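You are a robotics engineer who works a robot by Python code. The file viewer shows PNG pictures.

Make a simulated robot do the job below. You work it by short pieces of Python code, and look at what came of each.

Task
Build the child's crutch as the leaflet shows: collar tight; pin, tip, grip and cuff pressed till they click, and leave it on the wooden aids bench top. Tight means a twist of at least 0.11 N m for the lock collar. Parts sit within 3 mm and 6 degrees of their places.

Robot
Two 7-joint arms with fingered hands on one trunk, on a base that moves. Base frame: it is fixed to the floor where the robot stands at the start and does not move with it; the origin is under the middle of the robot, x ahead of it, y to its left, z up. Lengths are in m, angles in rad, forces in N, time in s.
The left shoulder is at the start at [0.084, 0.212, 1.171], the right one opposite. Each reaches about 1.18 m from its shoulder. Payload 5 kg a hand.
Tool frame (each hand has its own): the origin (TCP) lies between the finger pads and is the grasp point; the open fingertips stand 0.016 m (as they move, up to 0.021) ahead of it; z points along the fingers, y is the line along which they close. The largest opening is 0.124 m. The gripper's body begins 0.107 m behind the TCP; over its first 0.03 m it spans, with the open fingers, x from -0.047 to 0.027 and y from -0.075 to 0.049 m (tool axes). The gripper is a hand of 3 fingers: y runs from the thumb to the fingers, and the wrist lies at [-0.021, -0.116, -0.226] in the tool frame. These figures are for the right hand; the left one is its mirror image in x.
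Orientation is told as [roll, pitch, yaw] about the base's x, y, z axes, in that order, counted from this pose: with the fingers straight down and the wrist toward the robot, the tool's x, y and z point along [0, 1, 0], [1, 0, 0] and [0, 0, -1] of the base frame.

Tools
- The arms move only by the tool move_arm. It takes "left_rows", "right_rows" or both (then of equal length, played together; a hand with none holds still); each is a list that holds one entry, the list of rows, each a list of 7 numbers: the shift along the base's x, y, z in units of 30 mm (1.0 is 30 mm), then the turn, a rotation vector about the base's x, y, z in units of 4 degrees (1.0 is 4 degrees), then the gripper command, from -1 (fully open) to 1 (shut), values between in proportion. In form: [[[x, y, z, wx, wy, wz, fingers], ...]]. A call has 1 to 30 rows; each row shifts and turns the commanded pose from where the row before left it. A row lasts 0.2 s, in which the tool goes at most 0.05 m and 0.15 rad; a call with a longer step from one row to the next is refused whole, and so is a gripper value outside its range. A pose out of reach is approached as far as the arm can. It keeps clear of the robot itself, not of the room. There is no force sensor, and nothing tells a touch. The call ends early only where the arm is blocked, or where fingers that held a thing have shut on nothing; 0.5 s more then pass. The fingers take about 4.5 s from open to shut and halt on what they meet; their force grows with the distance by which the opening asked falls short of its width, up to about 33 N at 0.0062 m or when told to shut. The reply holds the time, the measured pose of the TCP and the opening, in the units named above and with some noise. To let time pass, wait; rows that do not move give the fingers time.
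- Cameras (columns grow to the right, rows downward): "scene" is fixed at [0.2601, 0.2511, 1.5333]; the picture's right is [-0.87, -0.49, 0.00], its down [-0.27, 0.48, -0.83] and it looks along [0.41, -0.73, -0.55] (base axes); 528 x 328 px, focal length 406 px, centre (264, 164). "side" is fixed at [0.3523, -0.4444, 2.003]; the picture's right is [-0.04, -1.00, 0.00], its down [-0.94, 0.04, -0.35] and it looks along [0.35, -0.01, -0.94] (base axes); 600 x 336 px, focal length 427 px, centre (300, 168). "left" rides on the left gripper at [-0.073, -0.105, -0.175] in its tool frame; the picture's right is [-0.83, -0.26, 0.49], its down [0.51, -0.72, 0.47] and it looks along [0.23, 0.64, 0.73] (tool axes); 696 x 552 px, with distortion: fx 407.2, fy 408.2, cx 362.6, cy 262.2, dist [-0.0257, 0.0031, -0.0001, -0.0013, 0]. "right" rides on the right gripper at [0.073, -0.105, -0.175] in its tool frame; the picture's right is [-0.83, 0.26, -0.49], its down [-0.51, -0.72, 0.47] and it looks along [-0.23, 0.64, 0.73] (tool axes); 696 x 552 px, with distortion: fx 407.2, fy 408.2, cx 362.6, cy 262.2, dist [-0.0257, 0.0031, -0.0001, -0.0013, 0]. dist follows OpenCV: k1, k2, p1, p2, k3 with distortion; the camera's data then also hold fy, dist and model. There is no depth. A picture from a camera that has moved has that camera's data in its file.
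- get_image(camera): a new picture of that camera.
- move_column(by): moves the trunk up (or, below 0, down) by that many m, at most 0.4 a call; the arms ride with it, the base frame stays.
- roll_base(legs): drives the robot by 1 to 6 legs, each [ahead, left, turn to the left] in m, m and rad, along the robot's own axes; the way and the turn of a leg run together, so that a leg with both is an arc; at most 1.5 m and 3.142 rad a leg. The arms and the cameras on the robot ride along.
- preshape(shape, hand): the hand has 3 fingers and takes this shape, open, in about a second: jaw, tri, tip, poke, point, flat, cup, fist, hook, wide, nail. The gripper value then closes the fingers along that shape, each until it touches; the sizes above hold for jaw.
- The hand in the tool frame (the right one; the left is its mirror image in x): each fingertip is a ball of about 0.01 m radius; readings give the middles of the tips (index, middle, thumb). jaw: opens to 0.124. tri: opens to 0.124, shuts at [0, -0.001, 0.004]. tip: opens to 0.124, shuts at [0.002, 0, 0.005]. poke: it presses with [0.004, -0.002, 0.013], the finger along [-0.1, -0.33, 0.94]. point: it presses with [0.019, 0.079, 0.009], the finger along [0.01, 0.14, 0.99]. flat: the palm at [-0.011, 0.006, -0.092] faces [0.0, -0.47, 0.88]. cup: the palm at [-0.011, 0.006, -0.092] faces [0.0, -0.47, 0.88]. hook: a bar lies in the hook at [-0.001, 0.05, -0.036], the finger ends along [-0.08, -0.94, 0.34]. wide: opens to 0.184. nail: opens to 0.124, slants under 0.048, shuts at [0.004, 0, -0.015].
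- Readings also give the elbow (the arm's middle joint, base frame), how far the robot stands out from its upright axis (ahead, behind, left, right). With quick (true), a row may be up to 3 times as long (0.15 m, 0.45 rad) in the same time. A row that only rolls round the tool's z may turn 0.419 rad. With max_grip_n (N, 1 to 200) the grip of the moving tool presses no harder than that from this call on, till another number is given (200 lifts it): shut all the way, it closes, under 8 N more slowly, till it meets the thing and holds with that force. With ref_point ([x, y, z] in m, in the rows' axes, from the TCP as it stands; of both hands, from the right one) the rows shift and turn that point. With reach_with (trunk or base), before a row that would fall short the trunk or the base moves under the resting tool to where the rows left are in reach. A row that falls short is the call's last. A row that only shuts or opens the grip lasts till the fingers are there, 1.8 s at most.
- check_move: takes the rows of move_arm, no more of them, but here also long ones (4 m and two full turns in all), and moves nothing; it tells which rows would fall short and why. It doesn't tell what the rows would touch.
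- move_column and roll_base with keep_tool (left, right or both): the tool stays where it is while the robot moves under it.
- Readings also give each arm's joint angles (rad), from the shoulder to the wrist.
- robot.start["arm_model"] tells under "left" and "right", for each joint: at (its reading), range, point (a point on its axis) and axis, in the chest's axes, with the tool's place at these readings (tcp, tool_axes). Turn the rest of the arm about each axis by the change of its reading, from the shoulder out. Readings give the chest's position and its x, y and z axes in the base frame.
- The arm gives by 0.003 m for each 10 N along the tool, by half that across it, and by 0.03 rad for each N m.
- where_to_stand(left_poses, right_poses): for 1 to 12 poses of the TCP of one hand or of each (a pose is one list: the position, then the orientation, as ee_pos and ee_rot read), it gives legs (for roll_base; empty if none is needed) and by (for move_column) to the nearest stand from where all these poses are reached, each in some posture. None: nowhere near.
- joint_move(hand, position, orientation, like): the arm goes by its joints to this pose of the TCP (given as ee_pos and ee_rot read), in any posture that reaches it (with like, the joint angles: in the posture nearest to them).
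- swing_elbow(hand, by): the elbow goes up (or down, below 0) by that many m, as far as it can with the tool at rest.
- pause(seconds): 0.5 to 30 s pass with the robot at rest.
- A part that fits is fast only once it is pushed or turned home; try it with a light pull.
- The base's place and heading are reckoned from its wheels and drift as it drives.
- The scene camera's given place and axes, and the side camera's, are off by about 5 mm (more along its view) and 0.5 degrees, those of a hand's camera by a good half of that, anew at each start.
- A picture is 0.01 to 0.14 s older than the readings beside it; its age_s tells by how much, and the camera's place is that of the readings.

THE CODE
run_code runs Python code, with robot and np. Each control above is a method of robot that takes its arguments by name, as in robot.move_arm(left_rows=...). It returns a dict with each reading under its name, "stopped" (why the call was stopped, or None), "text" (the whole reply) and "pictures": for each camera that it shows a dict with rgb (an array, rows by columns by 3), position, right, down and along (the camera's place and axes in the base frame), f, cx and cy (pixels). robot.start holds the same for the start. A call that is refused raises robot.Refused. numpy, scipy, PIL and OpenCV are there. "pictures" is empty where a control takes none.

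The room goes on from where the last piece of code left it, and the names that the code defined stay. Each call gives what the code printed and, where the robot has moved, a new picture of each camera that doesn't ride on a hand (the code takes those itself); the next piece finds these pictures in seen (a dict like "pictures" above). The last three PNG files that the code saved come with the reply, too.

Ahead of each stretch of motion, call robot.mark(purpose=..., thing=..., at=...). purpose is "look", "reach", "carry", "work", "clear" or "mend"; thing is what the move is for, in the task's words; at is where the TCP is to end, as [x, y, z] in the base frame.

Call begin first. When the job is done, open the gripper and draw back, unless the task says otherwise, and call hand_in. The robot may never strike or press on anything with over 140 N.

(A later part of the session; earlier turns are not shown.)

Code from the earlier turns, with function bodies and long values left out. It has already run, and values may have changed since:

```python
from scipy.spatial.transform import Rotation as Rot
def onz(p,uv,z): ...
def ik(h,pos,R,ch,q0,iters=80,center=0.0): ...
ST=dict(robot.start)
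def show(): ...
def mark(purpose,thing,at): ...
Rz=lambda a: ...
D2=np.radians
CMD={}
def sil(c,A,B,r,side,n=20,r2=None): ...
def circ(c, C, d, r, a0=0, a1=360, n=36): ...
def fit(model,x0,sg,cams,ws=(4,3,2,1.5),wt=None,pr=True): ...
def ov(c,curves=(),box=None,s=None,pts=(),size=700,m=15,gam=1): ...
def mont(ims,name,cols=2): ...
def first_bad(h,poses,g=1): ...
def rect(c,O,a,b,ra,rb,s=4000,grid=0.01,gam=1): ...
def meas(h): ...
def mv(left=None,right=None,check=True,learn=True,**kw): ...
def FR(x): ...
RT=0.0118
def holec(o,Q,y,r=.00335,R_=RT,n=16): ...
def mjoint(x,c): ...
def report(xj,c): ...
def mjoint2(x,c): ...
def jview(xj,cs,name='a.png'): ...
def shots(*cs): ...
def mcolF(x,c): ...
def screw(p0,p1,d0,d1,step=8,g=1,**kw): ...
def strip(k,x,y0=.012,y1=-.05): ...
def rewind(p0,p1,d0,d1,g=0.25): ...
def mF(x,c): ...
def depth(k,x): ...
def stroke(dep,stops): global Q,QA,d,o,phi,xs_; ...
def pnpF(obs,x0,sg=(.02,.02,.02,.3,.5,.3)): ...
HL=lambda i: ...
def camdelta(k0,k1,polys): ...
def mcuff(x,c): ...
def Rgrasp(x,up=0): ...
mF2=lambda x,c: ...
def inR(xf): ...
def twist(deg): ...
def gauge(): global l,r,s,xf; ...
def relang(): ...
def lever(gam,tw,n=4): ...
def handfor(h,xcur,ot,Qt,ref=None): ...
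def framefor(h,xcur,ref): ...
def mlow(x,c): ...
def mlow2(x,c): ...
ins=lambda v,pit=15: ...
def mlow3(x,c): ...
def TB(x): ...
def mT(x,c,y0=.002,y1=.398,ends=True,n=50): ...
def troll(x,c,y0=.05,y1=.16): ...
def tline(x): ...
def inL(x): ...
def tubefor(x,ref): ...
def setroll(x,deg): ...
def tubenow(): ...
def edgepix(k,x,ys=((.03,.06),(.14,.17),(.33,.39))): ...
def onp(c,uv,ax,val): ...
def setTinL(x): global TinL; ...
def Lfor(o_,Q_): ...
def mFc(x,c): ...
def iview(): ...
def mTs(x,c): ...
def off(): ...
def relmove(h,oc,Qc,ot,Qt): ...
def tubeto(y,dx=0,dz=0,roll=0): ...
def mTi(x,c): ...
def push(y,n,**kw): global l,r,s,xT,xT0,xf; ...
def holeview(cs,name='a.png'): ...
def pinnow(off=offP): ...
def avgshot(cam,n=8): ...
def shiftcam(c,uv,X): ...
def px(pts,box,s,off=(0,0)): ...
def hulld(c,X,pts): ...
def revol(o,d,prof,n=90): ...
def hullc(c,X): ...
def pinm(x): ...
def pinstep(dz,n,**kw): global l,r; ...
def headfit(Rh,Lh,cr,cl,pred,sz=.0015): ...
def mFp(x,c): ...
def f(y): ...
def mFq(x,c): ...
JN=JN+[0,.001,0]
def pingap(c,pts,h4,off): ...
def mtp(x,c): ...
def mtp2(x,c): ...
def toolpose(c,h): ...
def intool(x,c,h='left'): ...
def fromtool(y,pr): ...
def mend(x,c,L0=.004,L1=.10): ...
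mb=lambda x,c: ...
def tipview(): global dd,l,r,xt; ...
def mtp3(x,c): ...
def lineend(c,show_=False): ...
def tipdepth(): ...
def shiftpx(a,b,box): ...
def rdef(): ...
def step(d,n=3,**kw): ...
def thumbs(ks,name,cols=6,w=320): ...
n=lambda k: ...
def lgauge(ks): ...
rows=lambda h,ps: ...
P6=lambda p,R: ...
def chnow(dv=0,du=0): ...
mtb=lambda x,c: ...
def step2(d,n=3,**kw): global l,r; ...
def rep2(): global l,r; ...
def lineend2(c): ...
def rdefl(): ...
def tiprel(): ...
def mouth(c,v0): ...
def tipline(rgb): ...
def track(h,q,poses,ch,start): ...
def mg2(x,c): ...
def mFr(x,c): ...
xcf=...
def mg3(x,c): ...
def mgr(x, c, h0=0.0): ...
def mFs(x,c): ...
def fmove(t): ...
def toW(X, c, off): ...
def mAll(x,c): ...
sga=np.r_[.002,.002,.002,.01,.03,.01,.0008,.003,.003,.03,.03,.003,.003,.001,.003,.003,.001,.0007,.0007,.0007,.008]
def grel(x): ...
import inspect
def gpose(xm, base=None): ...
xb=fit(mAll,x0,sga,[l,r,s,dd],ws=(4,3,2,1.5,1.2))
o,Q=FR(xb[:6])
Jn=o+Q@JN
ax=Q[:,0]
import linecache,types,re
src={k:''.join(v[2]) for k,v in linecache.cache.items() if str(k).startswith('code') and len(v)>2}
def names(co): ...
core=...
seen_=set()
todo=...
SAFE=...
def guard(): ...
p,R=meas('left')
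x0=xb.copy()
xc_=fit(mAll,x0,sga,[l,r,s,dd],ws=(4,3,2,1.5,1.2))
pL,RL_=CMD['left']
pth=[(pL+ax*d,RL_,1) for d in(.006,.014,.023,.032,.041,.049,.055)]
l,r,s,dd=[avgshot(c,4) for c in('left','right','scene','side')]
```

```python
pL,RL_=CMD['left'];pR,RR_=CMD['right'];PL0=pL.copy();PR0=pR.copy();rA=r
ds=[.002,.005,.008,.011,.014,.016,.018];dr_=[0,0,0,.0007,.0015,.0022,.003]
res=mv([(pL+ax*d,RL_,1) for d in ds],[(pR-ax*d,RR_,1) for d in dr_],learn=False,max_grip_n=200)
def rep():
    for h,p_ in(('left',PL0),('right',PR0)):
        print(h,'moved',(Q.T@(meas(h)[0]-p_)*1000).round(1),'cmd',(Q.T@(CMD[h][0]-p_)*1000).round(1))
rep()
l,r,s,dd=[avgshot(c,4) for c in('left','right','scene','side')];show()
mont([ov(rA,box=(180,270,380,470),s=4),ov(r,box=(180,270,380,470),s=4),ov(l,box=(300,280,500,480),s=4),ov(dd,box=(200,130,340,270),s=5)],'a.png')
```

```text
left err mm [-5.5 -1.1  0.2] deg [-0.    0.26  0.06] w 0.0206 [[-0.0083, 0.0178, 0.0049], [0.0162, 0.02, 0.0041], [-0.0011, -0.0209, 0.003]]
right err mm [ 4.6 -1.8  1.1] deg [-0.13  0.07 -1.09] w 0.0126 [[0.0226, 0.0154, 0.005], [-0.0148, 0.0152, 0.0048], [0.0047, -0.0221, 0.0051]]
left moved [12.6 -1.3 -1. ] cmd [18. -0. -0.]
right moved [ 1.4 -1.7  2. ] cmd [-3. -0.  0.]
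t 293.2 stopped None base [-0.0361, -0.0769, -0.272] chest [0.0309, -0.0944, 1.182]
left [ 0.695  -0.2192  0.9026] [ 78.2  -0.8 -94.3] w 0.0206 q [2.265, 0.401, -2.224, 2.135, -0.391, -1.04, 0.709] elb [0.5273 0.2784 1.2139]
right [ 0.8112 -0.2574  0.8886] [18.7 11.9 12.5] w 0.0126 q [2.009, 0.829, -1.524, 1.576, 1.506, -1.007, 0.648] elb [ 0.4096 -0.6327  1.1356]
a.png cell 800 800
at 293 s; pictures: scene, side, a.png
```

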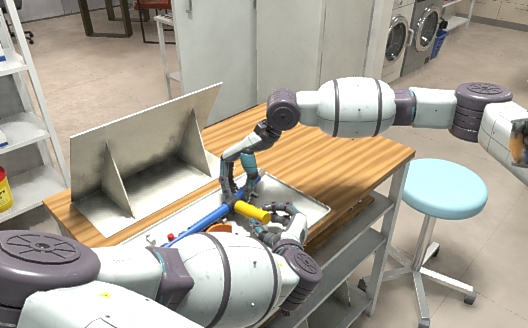

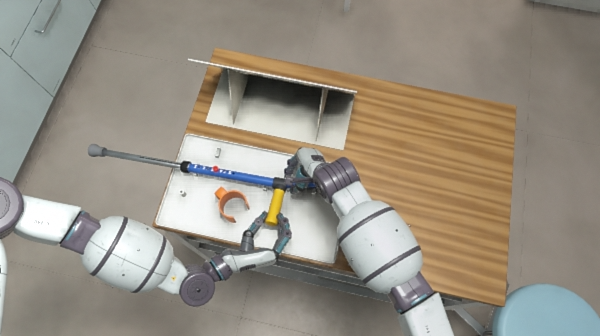

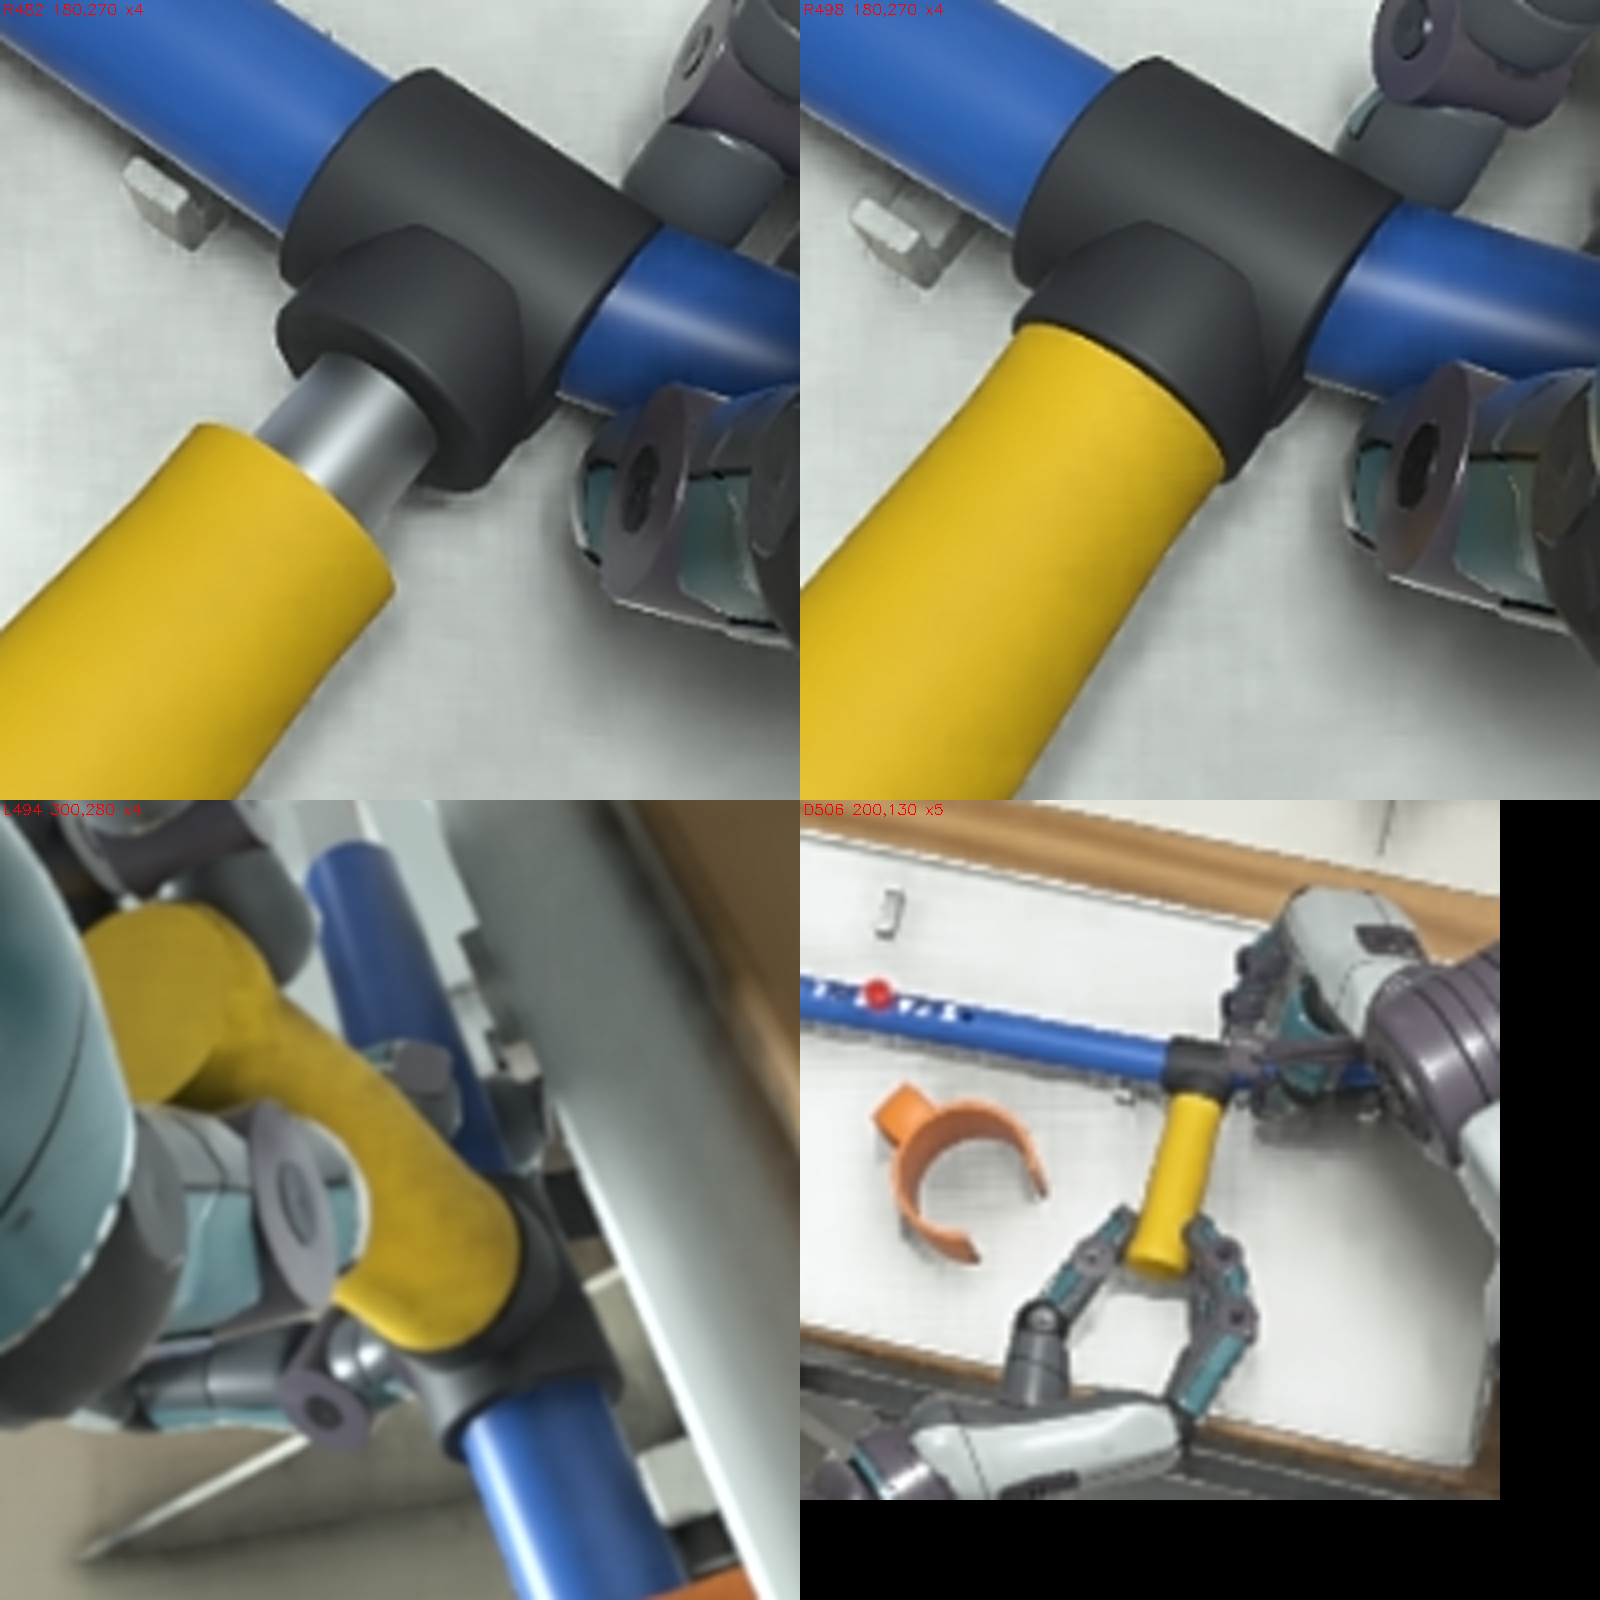

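```python
def mJ(x,c):
    o,Q=FR(x[:6]);g=lambda v:o+Q@v;f=lambda y:o+Q[:,1]*y;d=-Q[:,0];m=g(JN)+d*x[6]
    cs=[sil(c,f(-.108),f(-.25),RT,s_,20) for s_ in(1,-1)]+[holec(o,Q,-.0453-.025*i) for i in (3,4)]
    cs+=[circ(c,m,d,.0144,-80,80,20)]+[sil(c,m+d*.012,m+d*.042,.0146,s_,12,.0159) for s_ in(1,-1)]+[sil(c,m+d*.046,m+d*.065,.0159,s_,8,.0151) for s_ in(1,-1)]
    cs+=[circ(c,f(-.2793+x[7]),Q[:,1],x[8],-70,70,14)]
    return cs
def mJ2(x,c):
    o,Q=FR(x[:6]);return mJ(x,c)+[circ(c,o+Q@JN-Q[:,0]*.024,Q[:,0],.0152,-90,90,20)]
xA=fit(mJ,np.r_[xc_[:6],.037,.018,.0165],[.003,.003,.003,.01,.03,.02,.003,.002,.001],[rA],ws=(6,4,3,2,1.5))
x0=xA.copy();o_,Q_=FR(x0[:6]);Q2=Rz(D2(3))@Q_;x0[:3]=o_+Q_@JN-Q2@JN+[0,.003,0];x0[3:6]=Rot.from_matrix(Q2).as_rotvec();x0[6]=.025
xB=fit(mJ,x0,[.005,.005,.003,.01,.03,.03,.003,.0002,.0002],[r],ws=(10,6,4,3,2,1.5))
mont([ov(rA,mJ2(xA,rA),box=(220,300,330,440),s=7,gam=.6),ov(r,mJ2(xB,r),box=(210,290,320,430),s=7,gam=.6),ov(r,mJ2(xB,r),size=900),ov(r,box=(220,320,310,410),s=10,gam=.5)],'a.png')
mont([ov(dd,box=(60,30,400,300),s=4),ov(l,box=(370,360,460,450),s=10,gam=.5)],'b.png',1)
```

```text
fit [ 0.8097  0.0551  0.8786 -0.0305  0.1986 -0.0455  0.039   0.0215  0.0162] sd(e-3) [0.3  0.28 0.53 4.68 9.36 2.24 0.42 0.31 0.54] n 148 med 0.3
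fit [ 0.7945  0.0602  0.8788 -0.0418  0.1566  0.0051  0.0237  0.0215  0.0162] sd(e-3) [0.29 0.23 0.47 3.84 8.56 1.92 0.31 0.14 0.18] n 153 med 0.27
a.png cell 900 980
b.png cell 1360 1080
at 293 s; pictures: a.png
```

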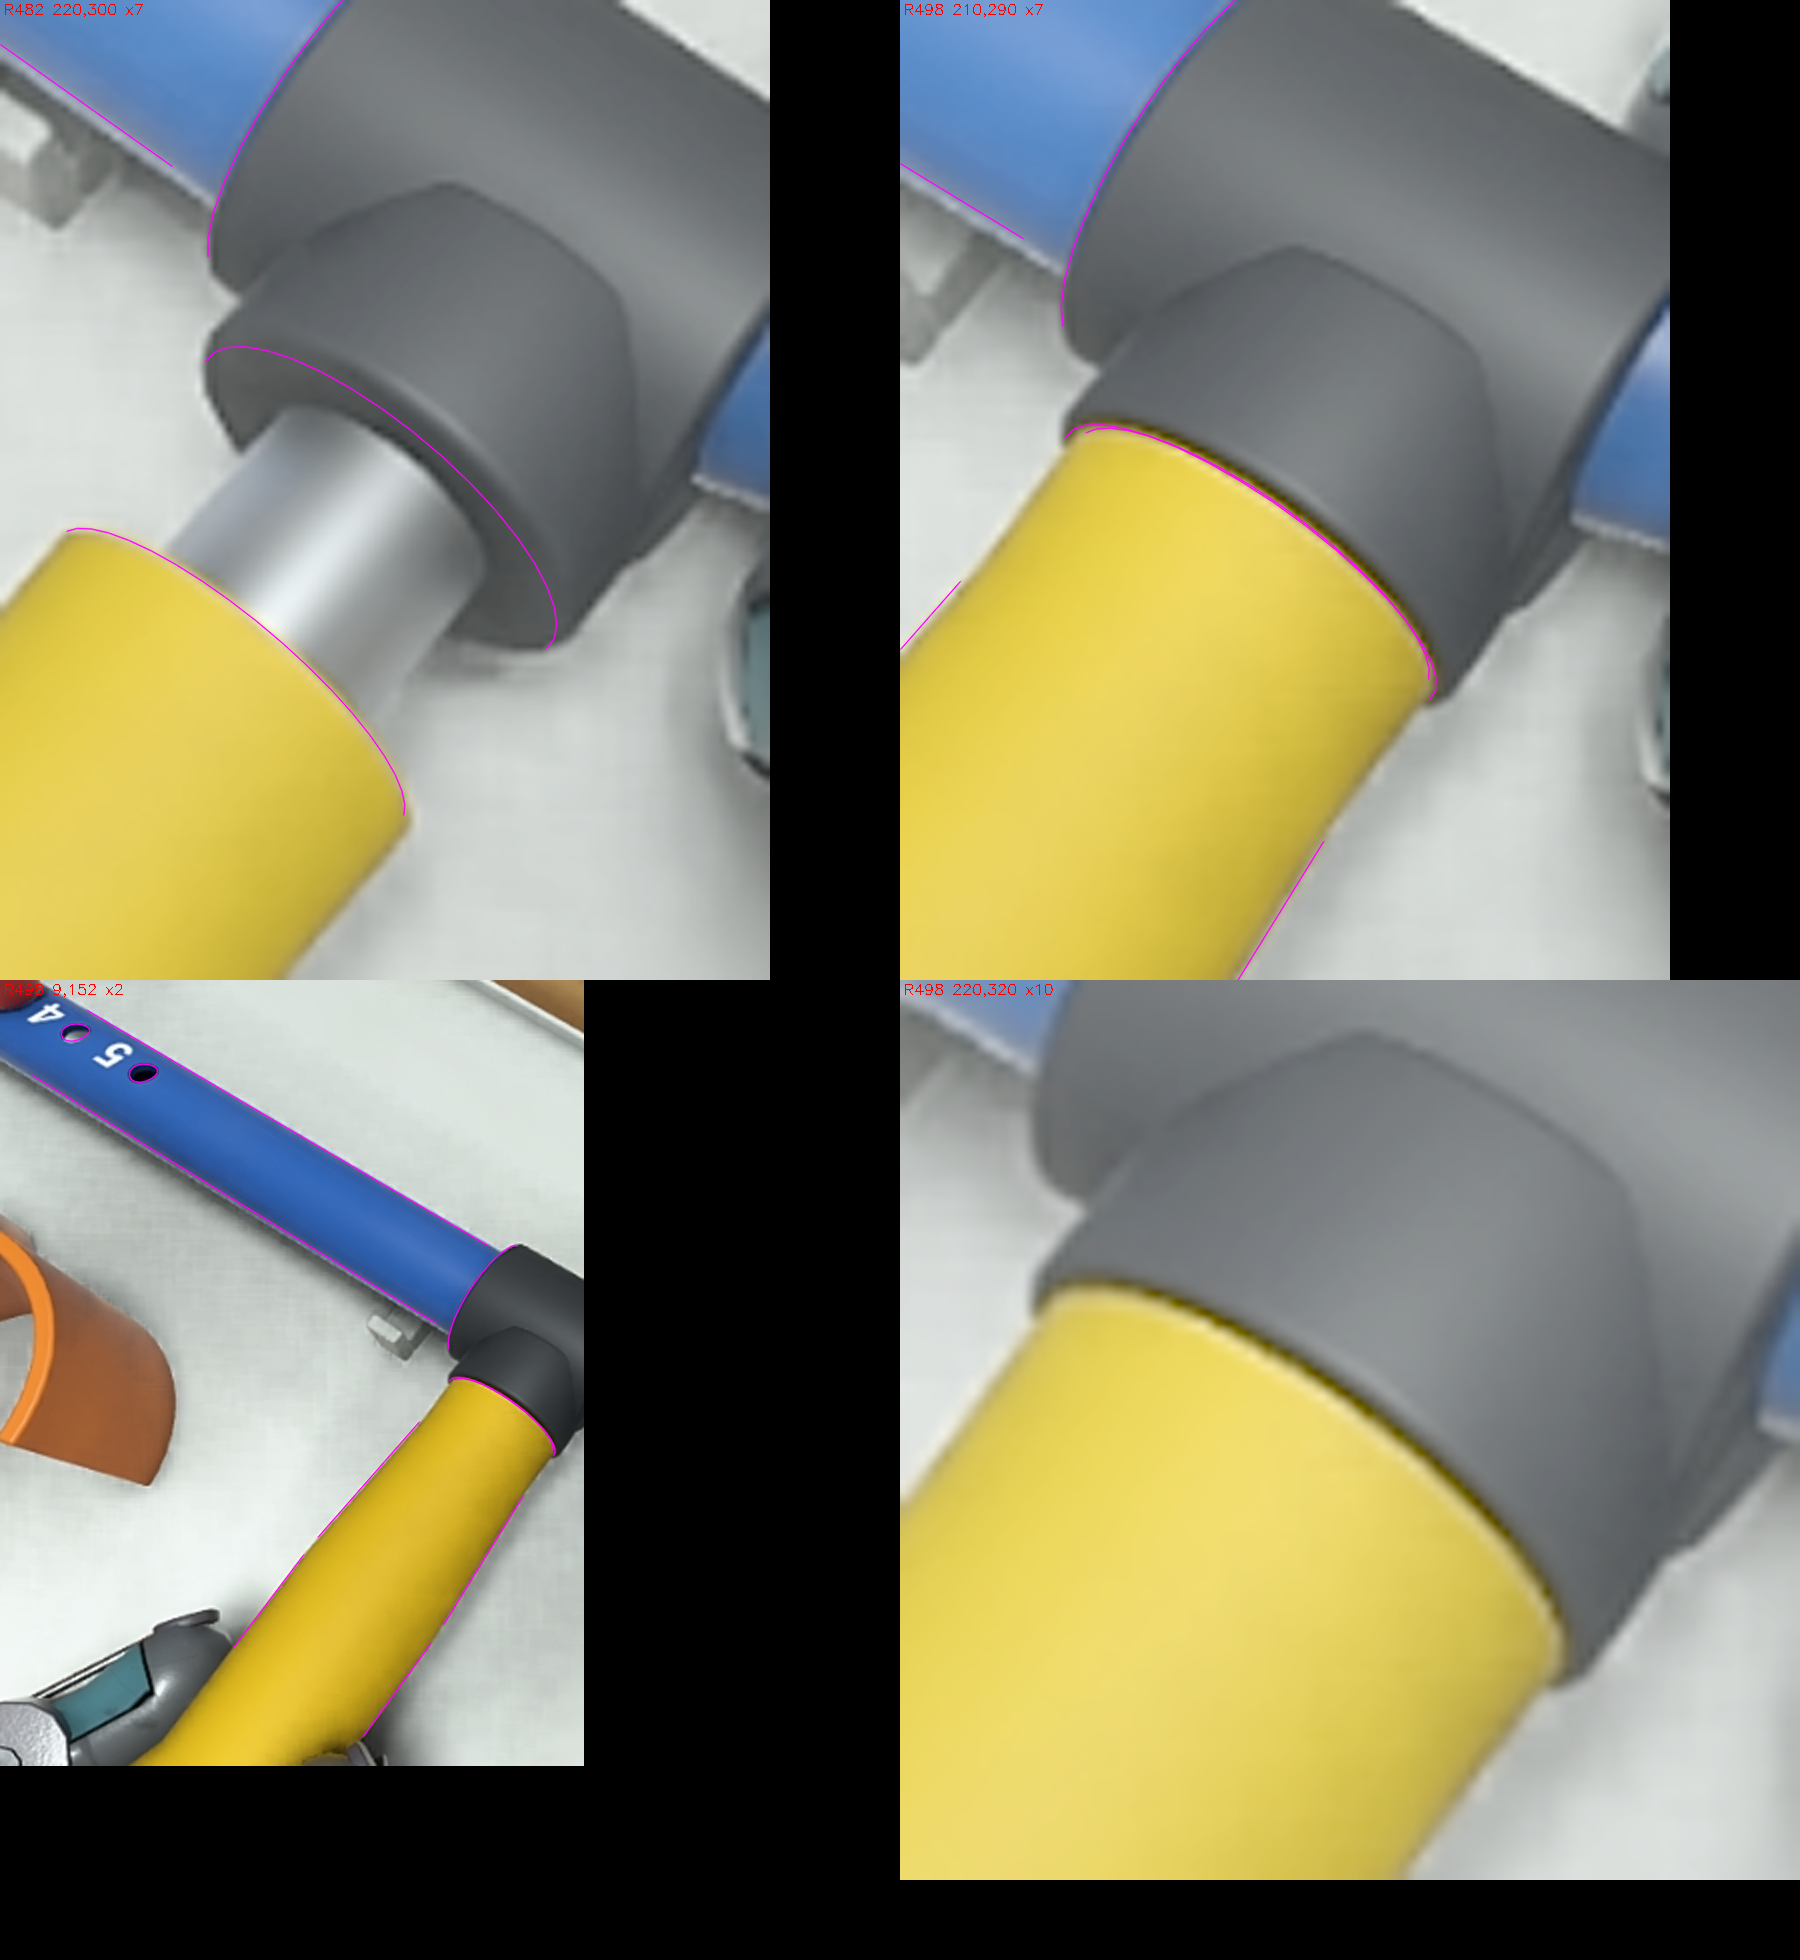

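```python
pL,RL_=CMD['left'];pR,RR_=CMD['right'];rB_=r;lB_=l
res=mv([(pL+ax*d,RL_,1) for d in(.002,.004,.005)],[(pR-ax*d,RR_,1) for d in(.001,.002,.0025)],learn=False)
rep()
l,r,s,dd=[avgshot(c,4) for c in('left','right','scene','side')];show()
xC=fit(mJ,xB,[.005,.005,.003,.01,.03,.03,.003,.0002,.0002],[r],ws=(8,6,4,3,2,1.5))
mont([ov(rB_,box=(200,290,340,430),s=6,gam=.6),ov(r,box=(200,290,340,430),s=6,gam=.6),ov(l,box=(300,280,500,480),s=4),ov(dd,box=(80,110,350,280),s=3)],'a.png')
```

```text
left err mm [-9.  -1.2  0.8] deg [-0.02  0.2  -0.03] w 0.0207 [[-0.0083, 0.0178, 0.0049], [0.0145, 0.0217, 0.0035], [-0.0015, -0.0203, 0.0034]]
right err mm [ 4.4 -2.   0.1] deg [ 0.34 -0.41 -1.07] w 0.0125 [[0.0167, 0.0177, 0.0052], [-0.0136, 0.0179, 0.0058], [0.0019, -0.0192, 0.0036]]
left moved [14.1 -1.4 -1.1] cmd [23. -0. -0.]
right moved [-1.6 -0.2  1.4] cmd [-5.5  0.   0. ]
t 294.4 stopped None base [-0.0361, -0.0769, -0.272] chest [0.0304, -0.0941, 1.182]
left [ 0.6956 -0.2208  0.903 ] [ 78.2  -0.8 -94.3] w 0.0207 q [2.262, 0.401, -2.22, 2.128, -0.391, -1.033, 0.709] elb [0.527  0.2822 1.215 ]
right [ 0.808  -0.2562  0.8882] [19.2 11.3 12.7] w 0.0125 q [2.004, 0.836, -1.518, 1.585, 1.508, -0.997, 0.646] elb [ 0.4047 -0.6331  1.1335]
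fit [ 0.7962  0.0587  0.8786 -0.0397  0.1579  0.0042  0.0234  0.0215  0.0161] sd(e-3) [0.31 0.24 0.47 3.89 8.95 2.15 0.34 0.14 0.18] n 147 med 0.23
a.png cell 840 840
at 295 s; pictures: scene, side, a.png
```

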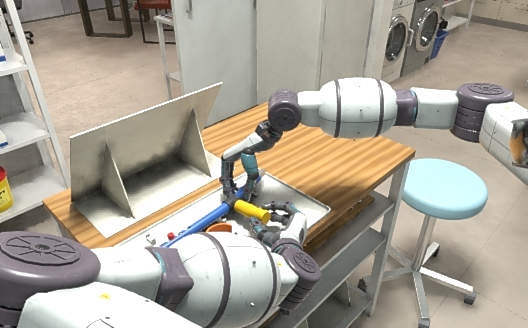

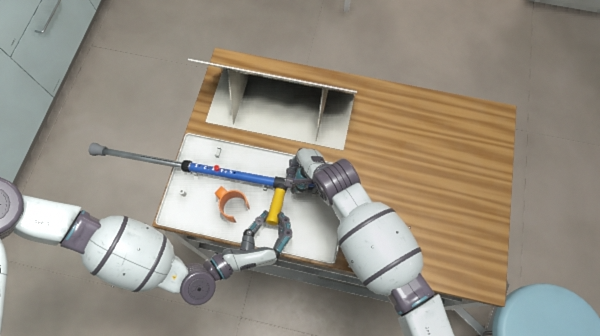

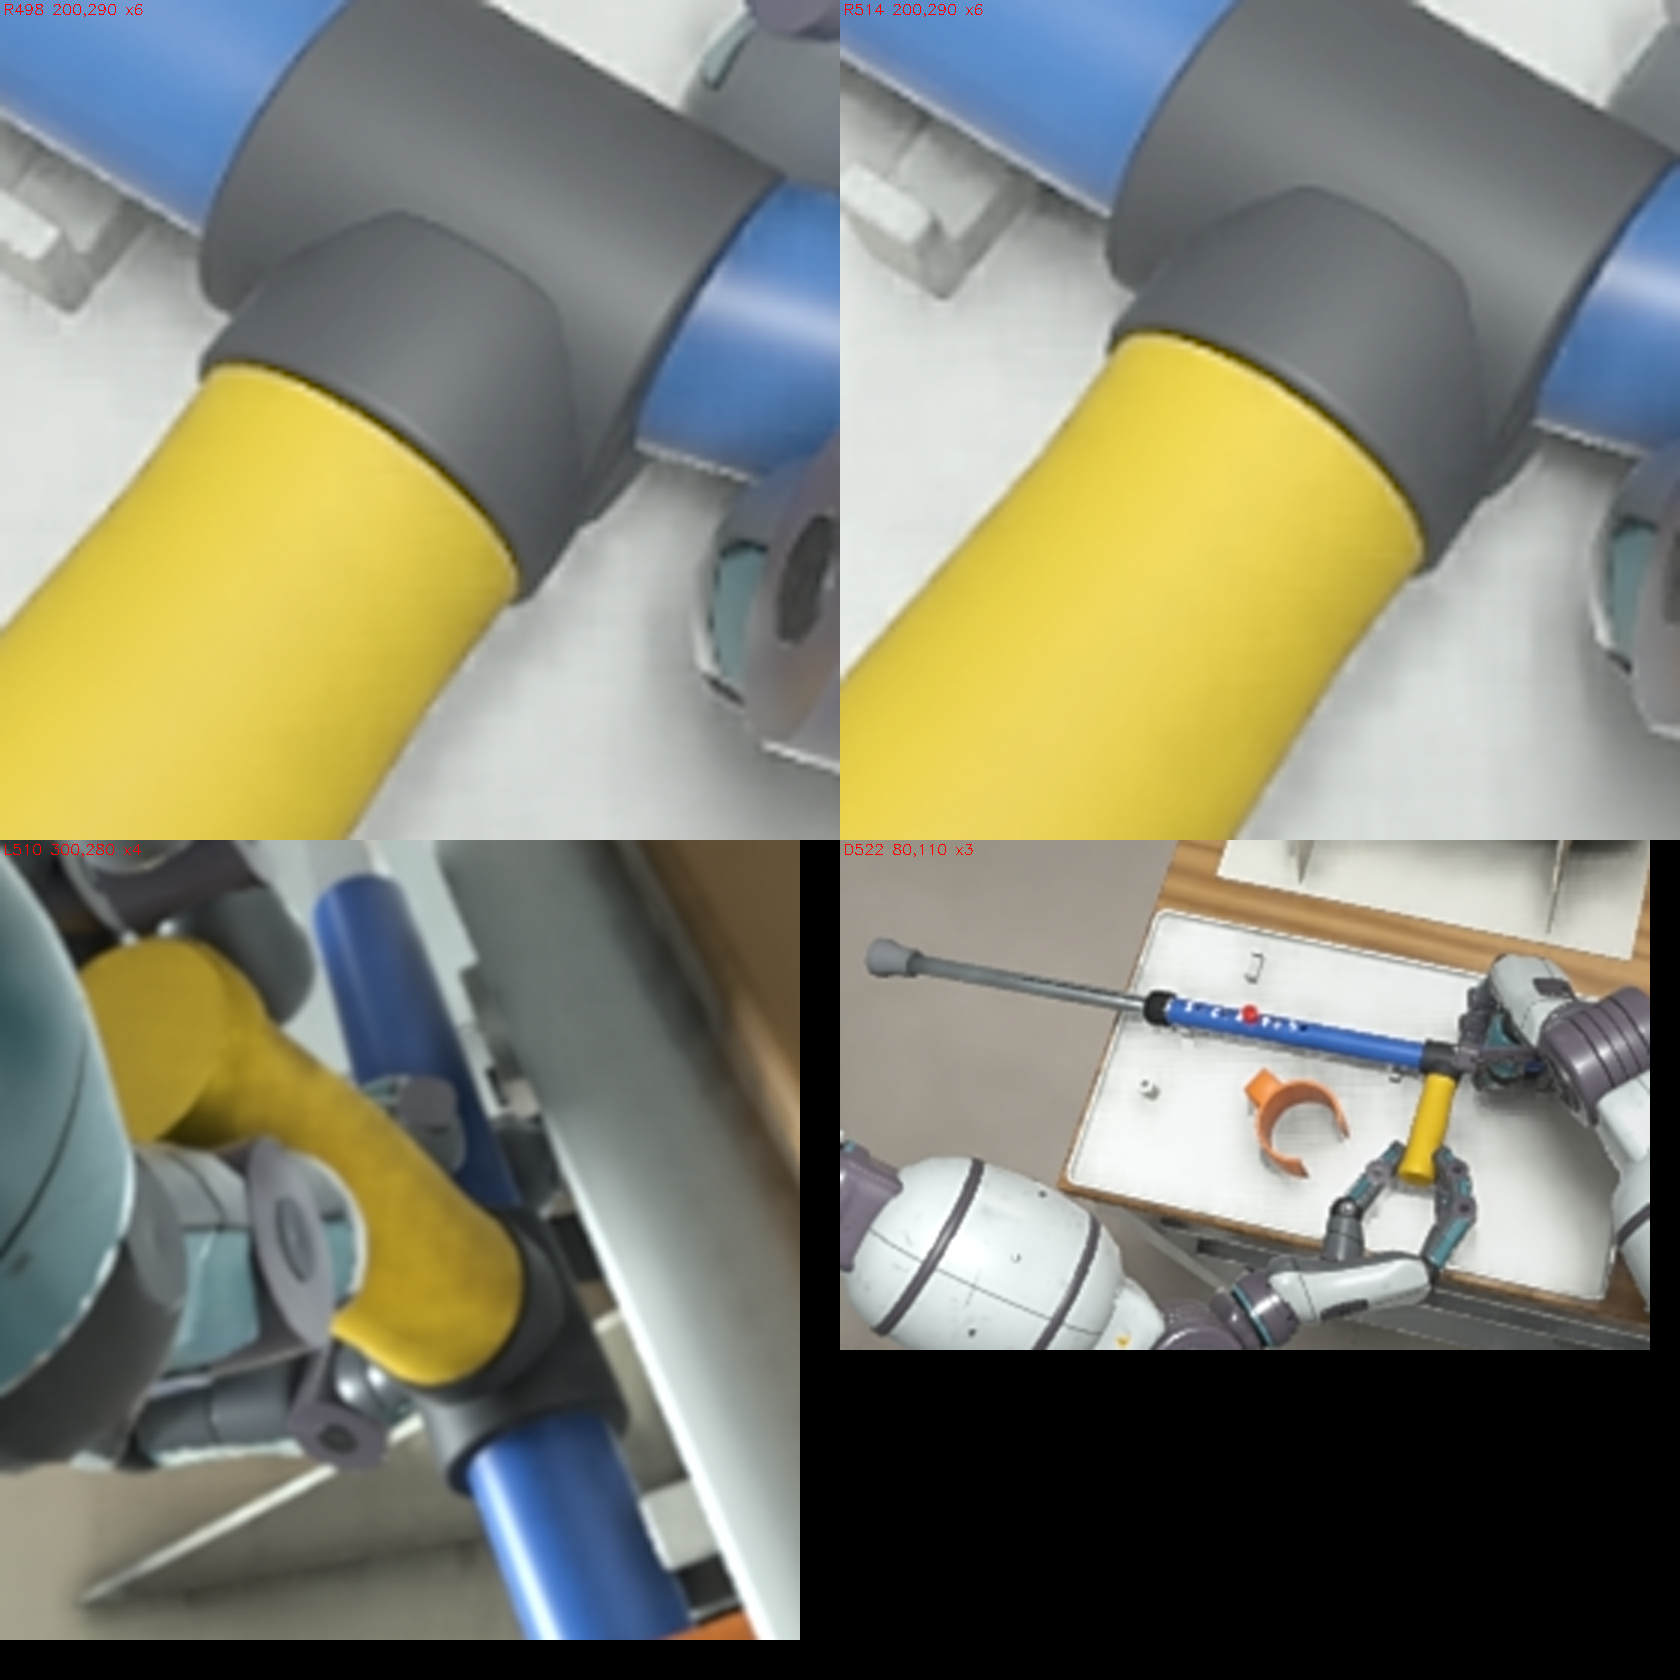

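```python
pL,RL_=CMD['left'];pR,RR_=CMD['right'];rC_=r
res=mv([(pL-ax*d,RL_,1) for d in(.005,.009,.012,.0145)],[(pR+ax*d,RR_,1) for d in(.002,.004,.006,.0075)],learn=False)
rep()
l,r,s,dd=[avgshot(c,4) for c in('left','right','scene','side')];show()
xD=fit(mJ,xC,[.005,.005,.003,.01,.03,.03,.003,.0002,.0002],[r],ws=(10,8,6,4,3,2,1.5))
mont([ov(rC_,box=(200,290,340,430),s=6,gam=.6),ov(r,box=(200,290,340,430),s=6,gam=.6),ov(l,box=(300,280,500,480),s=4),ov(dd,box=(80,110,350,280),s=3)],'a.png')
```

```text
left err mm [4.3 0.3 0. ] deg [-0.06 -0.11  0.33] w 0.0196 [[-0.0093, 0.0198, 0.0052], [0.0146, 0.021, 0.0051], [-0.0015, -0.0203, 0.0034]]
right err mm [-2.5  2.2  1.1] deg [0.24 0.51 0.46] w 0.0131 [[0.0044, 0.0169, 0.0051], [-0.0172, 0.0154, 0.0054], [0.0013, -0.0215, 0.0029]]
left moved [12.6  0.5  0.9] cmd [ 8.5 -0.  -0. ]
right moved [-0.8  2.   0.6] cmd [ 2. -0.  0.]
t 296.0 stopped None base [-0.0361, -0.0768, -0.272] chest [0.0305, -0.094, 1.1818]
left [ 0.6947 -0.2176  0.9047] [ 78.6  -0.7 -94.1] w 0.0196 q [2.269, 0.4, -2.225, 2.136, -0.389, -1.049, 0.709] elb [0.5267 0.277  1.2129]
right [ 0.8084 -0.2532  0.8872] [19.3 12.4 14. ] w 0.0131 q [2.002, 0.822, -1.515, 1.567, 1.531, -1.012, 0.614] elb [ 0.409  -0.6278  1.132 ]
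fit [ 0.7977  0.0595  0.8786 -0.0406  0.174  -0.0061  0.0233  0.0215  0.0161] sd(e-3) [0.29 0.23 0.47 3.88 8.81 1.97 0.32 0.14 0.18] n 153 med 0.27
a.png cell 840 840
at 296 s; pictures: scene, side, a.png
```

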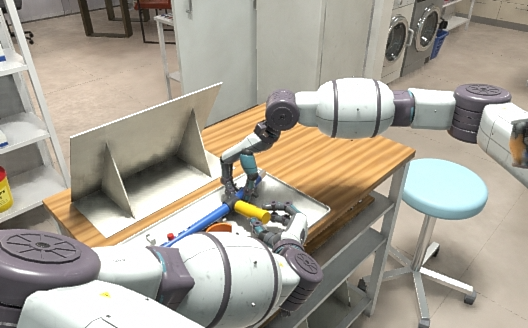

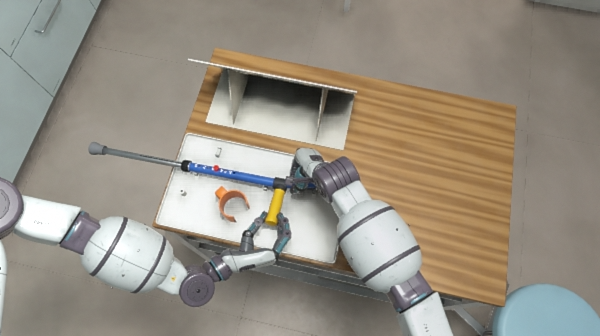

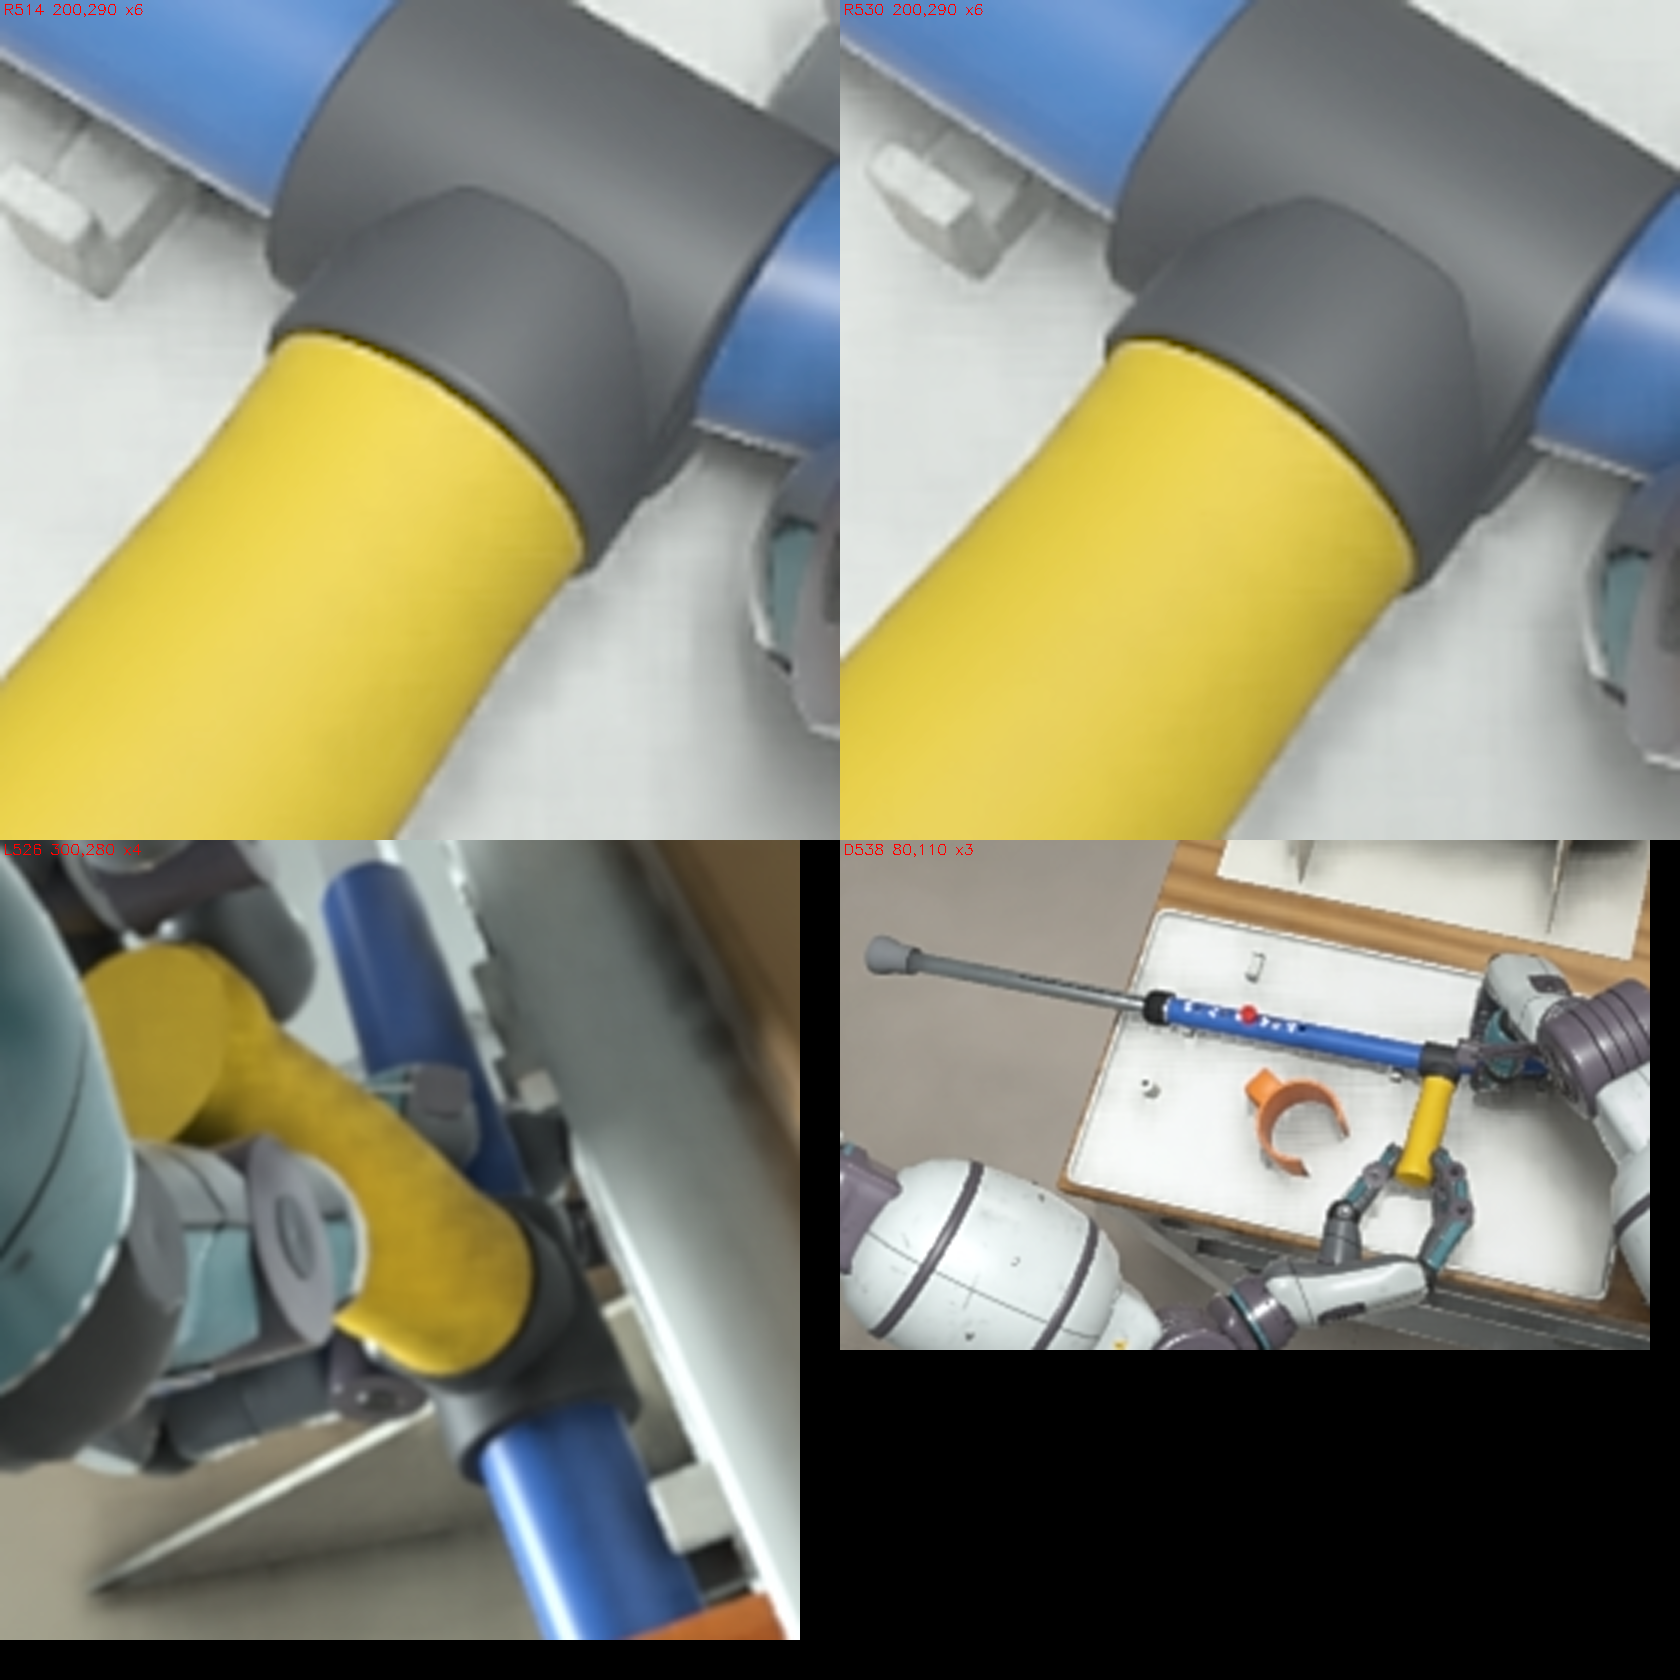

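```python
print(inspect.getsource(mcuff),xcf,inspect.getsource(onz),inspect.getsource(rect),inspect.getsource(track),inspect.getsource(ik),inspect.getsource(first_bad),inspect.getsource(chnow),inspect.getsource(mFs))
print({k:v for k,v in ST.items() if k not in('pictures','text','arm_model')})
mont([ov(rA,box=(190,290,260,350),s=12),ov(r,box=(180,290,250,350),s=12),r['rgb'],l['rgb']],'a.png')
```

```text
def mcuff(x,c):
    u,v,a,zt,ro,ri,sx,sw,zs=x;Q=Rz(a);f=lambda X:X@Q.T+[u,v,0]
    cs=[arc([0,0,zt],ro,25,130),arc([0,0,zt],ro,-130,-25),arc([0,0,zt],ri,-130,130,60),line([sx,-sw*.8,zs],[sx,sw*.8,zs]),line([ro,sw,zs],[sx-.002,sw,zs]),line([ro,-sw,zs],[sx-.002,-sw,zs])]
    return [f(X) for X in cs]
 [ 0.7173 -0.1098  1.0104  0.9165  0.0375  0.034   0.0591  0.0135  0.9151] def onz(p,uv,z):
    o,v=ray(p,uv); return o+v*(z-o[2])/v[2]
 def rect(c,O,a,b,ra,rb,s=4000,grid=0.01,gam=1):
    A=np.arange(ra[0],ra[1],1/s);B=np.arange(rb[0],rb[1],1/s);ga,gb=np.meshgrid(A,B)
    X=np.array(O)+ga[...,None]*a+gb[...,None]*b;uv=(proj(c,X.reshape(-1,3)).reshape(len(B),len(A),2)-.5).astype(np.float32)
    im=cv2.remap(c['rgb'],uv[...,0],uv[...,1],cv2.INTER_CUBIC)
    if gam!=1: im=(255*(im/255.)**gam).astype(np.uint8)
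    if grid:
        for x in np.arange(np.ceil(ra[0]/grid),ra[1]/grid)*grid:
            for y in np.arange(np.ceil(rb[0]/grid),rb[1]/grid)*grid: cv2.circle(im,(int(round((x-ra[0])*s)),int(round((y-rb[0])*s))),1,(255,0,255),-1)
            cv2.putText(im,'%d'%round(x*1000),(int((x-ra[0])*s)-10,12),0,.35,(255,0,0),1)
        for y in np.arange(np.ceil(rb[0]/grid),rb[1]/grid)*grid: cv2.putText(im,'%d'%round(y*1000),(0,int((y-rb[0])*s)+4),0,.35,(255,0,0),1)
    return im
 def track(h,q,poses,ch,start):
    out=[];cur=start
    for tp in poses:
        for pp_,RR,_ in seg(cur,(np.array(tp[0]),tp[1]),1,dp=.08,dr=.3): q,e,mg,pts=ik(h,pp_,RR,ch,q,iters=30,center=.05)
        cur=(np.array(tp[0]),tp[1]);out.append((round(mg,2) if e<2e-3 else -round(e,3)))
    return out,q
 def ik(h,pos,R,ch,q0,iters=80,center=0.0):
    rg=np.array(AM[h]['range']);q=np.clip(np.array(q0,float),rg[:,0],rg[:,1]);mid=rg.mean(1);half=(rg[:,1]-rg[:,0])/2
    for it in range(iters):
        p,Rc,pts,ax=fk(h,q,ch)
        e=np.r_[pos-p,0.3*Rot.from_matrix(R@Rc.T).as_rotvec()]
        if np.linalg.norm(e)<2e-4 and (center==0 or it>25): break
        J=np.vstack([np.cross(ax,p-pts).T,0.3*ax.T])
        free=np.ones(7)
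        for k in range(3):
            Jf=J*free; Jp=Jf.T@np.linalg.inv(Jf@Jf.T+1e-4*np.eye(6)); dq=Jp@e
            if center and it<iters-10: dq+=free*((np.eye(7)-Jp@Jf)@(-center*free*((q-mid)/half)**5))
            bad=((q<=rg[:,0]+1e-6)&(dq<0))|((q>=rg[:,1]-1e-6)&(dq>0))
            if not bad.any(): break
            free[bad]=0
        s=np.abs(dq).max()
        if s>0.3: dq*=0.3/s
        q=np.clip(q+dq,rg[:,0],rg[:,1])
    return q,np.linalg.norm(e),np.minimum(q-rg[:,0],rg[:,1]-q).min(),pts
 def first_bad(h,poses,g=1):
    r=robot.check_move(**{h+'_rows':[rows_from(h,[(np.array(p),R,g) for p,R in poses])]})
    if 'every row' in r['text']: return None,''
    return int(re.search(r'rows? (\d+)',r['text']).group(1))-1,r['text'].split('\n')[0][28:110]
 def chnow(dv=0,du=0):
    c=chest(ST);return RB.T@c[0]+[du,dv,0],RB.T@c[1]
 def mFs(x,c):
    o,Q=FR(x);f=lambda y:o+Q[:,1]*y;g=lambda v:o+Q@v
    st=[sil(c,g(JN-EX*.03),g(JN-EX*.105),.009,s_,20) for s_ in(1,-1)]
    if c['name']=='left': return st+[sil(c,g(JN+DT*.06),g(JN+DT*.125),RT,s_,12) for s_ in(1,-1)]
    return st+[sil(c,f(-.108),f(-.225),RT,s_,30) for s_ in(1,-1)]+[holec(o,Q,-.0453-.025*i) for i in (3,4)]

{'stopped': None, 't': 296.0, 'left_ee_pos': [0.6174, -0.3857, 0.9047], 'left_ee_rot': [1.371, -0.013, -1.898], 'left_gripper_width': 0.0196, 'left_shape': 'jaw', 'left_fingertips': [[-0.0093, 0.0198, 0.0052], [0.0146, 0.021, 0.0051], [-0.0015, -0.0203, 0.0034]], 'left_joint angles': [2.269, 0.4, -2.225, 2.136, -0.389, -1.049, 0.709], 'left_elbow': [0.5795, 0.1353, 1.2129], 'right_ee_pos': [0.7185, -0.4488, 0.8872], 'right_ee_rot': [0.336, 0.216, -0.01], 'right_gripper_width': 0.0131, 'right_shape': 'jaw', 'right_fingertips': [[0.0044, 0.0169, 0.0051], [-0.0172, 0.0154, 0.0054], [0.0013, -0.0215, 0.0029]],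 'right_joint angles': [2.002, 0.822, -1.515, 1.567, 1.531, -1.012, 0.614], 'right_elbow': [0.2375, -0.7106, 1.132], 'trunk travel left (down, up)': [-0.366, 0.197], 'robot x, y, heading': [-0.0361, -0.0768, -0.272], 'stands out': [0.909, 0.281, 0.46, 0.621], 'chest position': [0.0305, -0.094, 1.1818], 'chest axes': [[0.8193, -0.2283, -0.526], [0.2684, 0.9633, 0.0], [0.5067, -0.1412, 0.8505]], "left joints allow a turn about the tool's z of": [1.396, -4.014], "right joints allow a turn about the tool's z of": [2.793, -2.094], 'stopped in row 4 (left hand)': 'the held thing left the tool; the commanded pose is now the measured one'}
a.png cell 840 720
at 296 s; pictures: a.png
```

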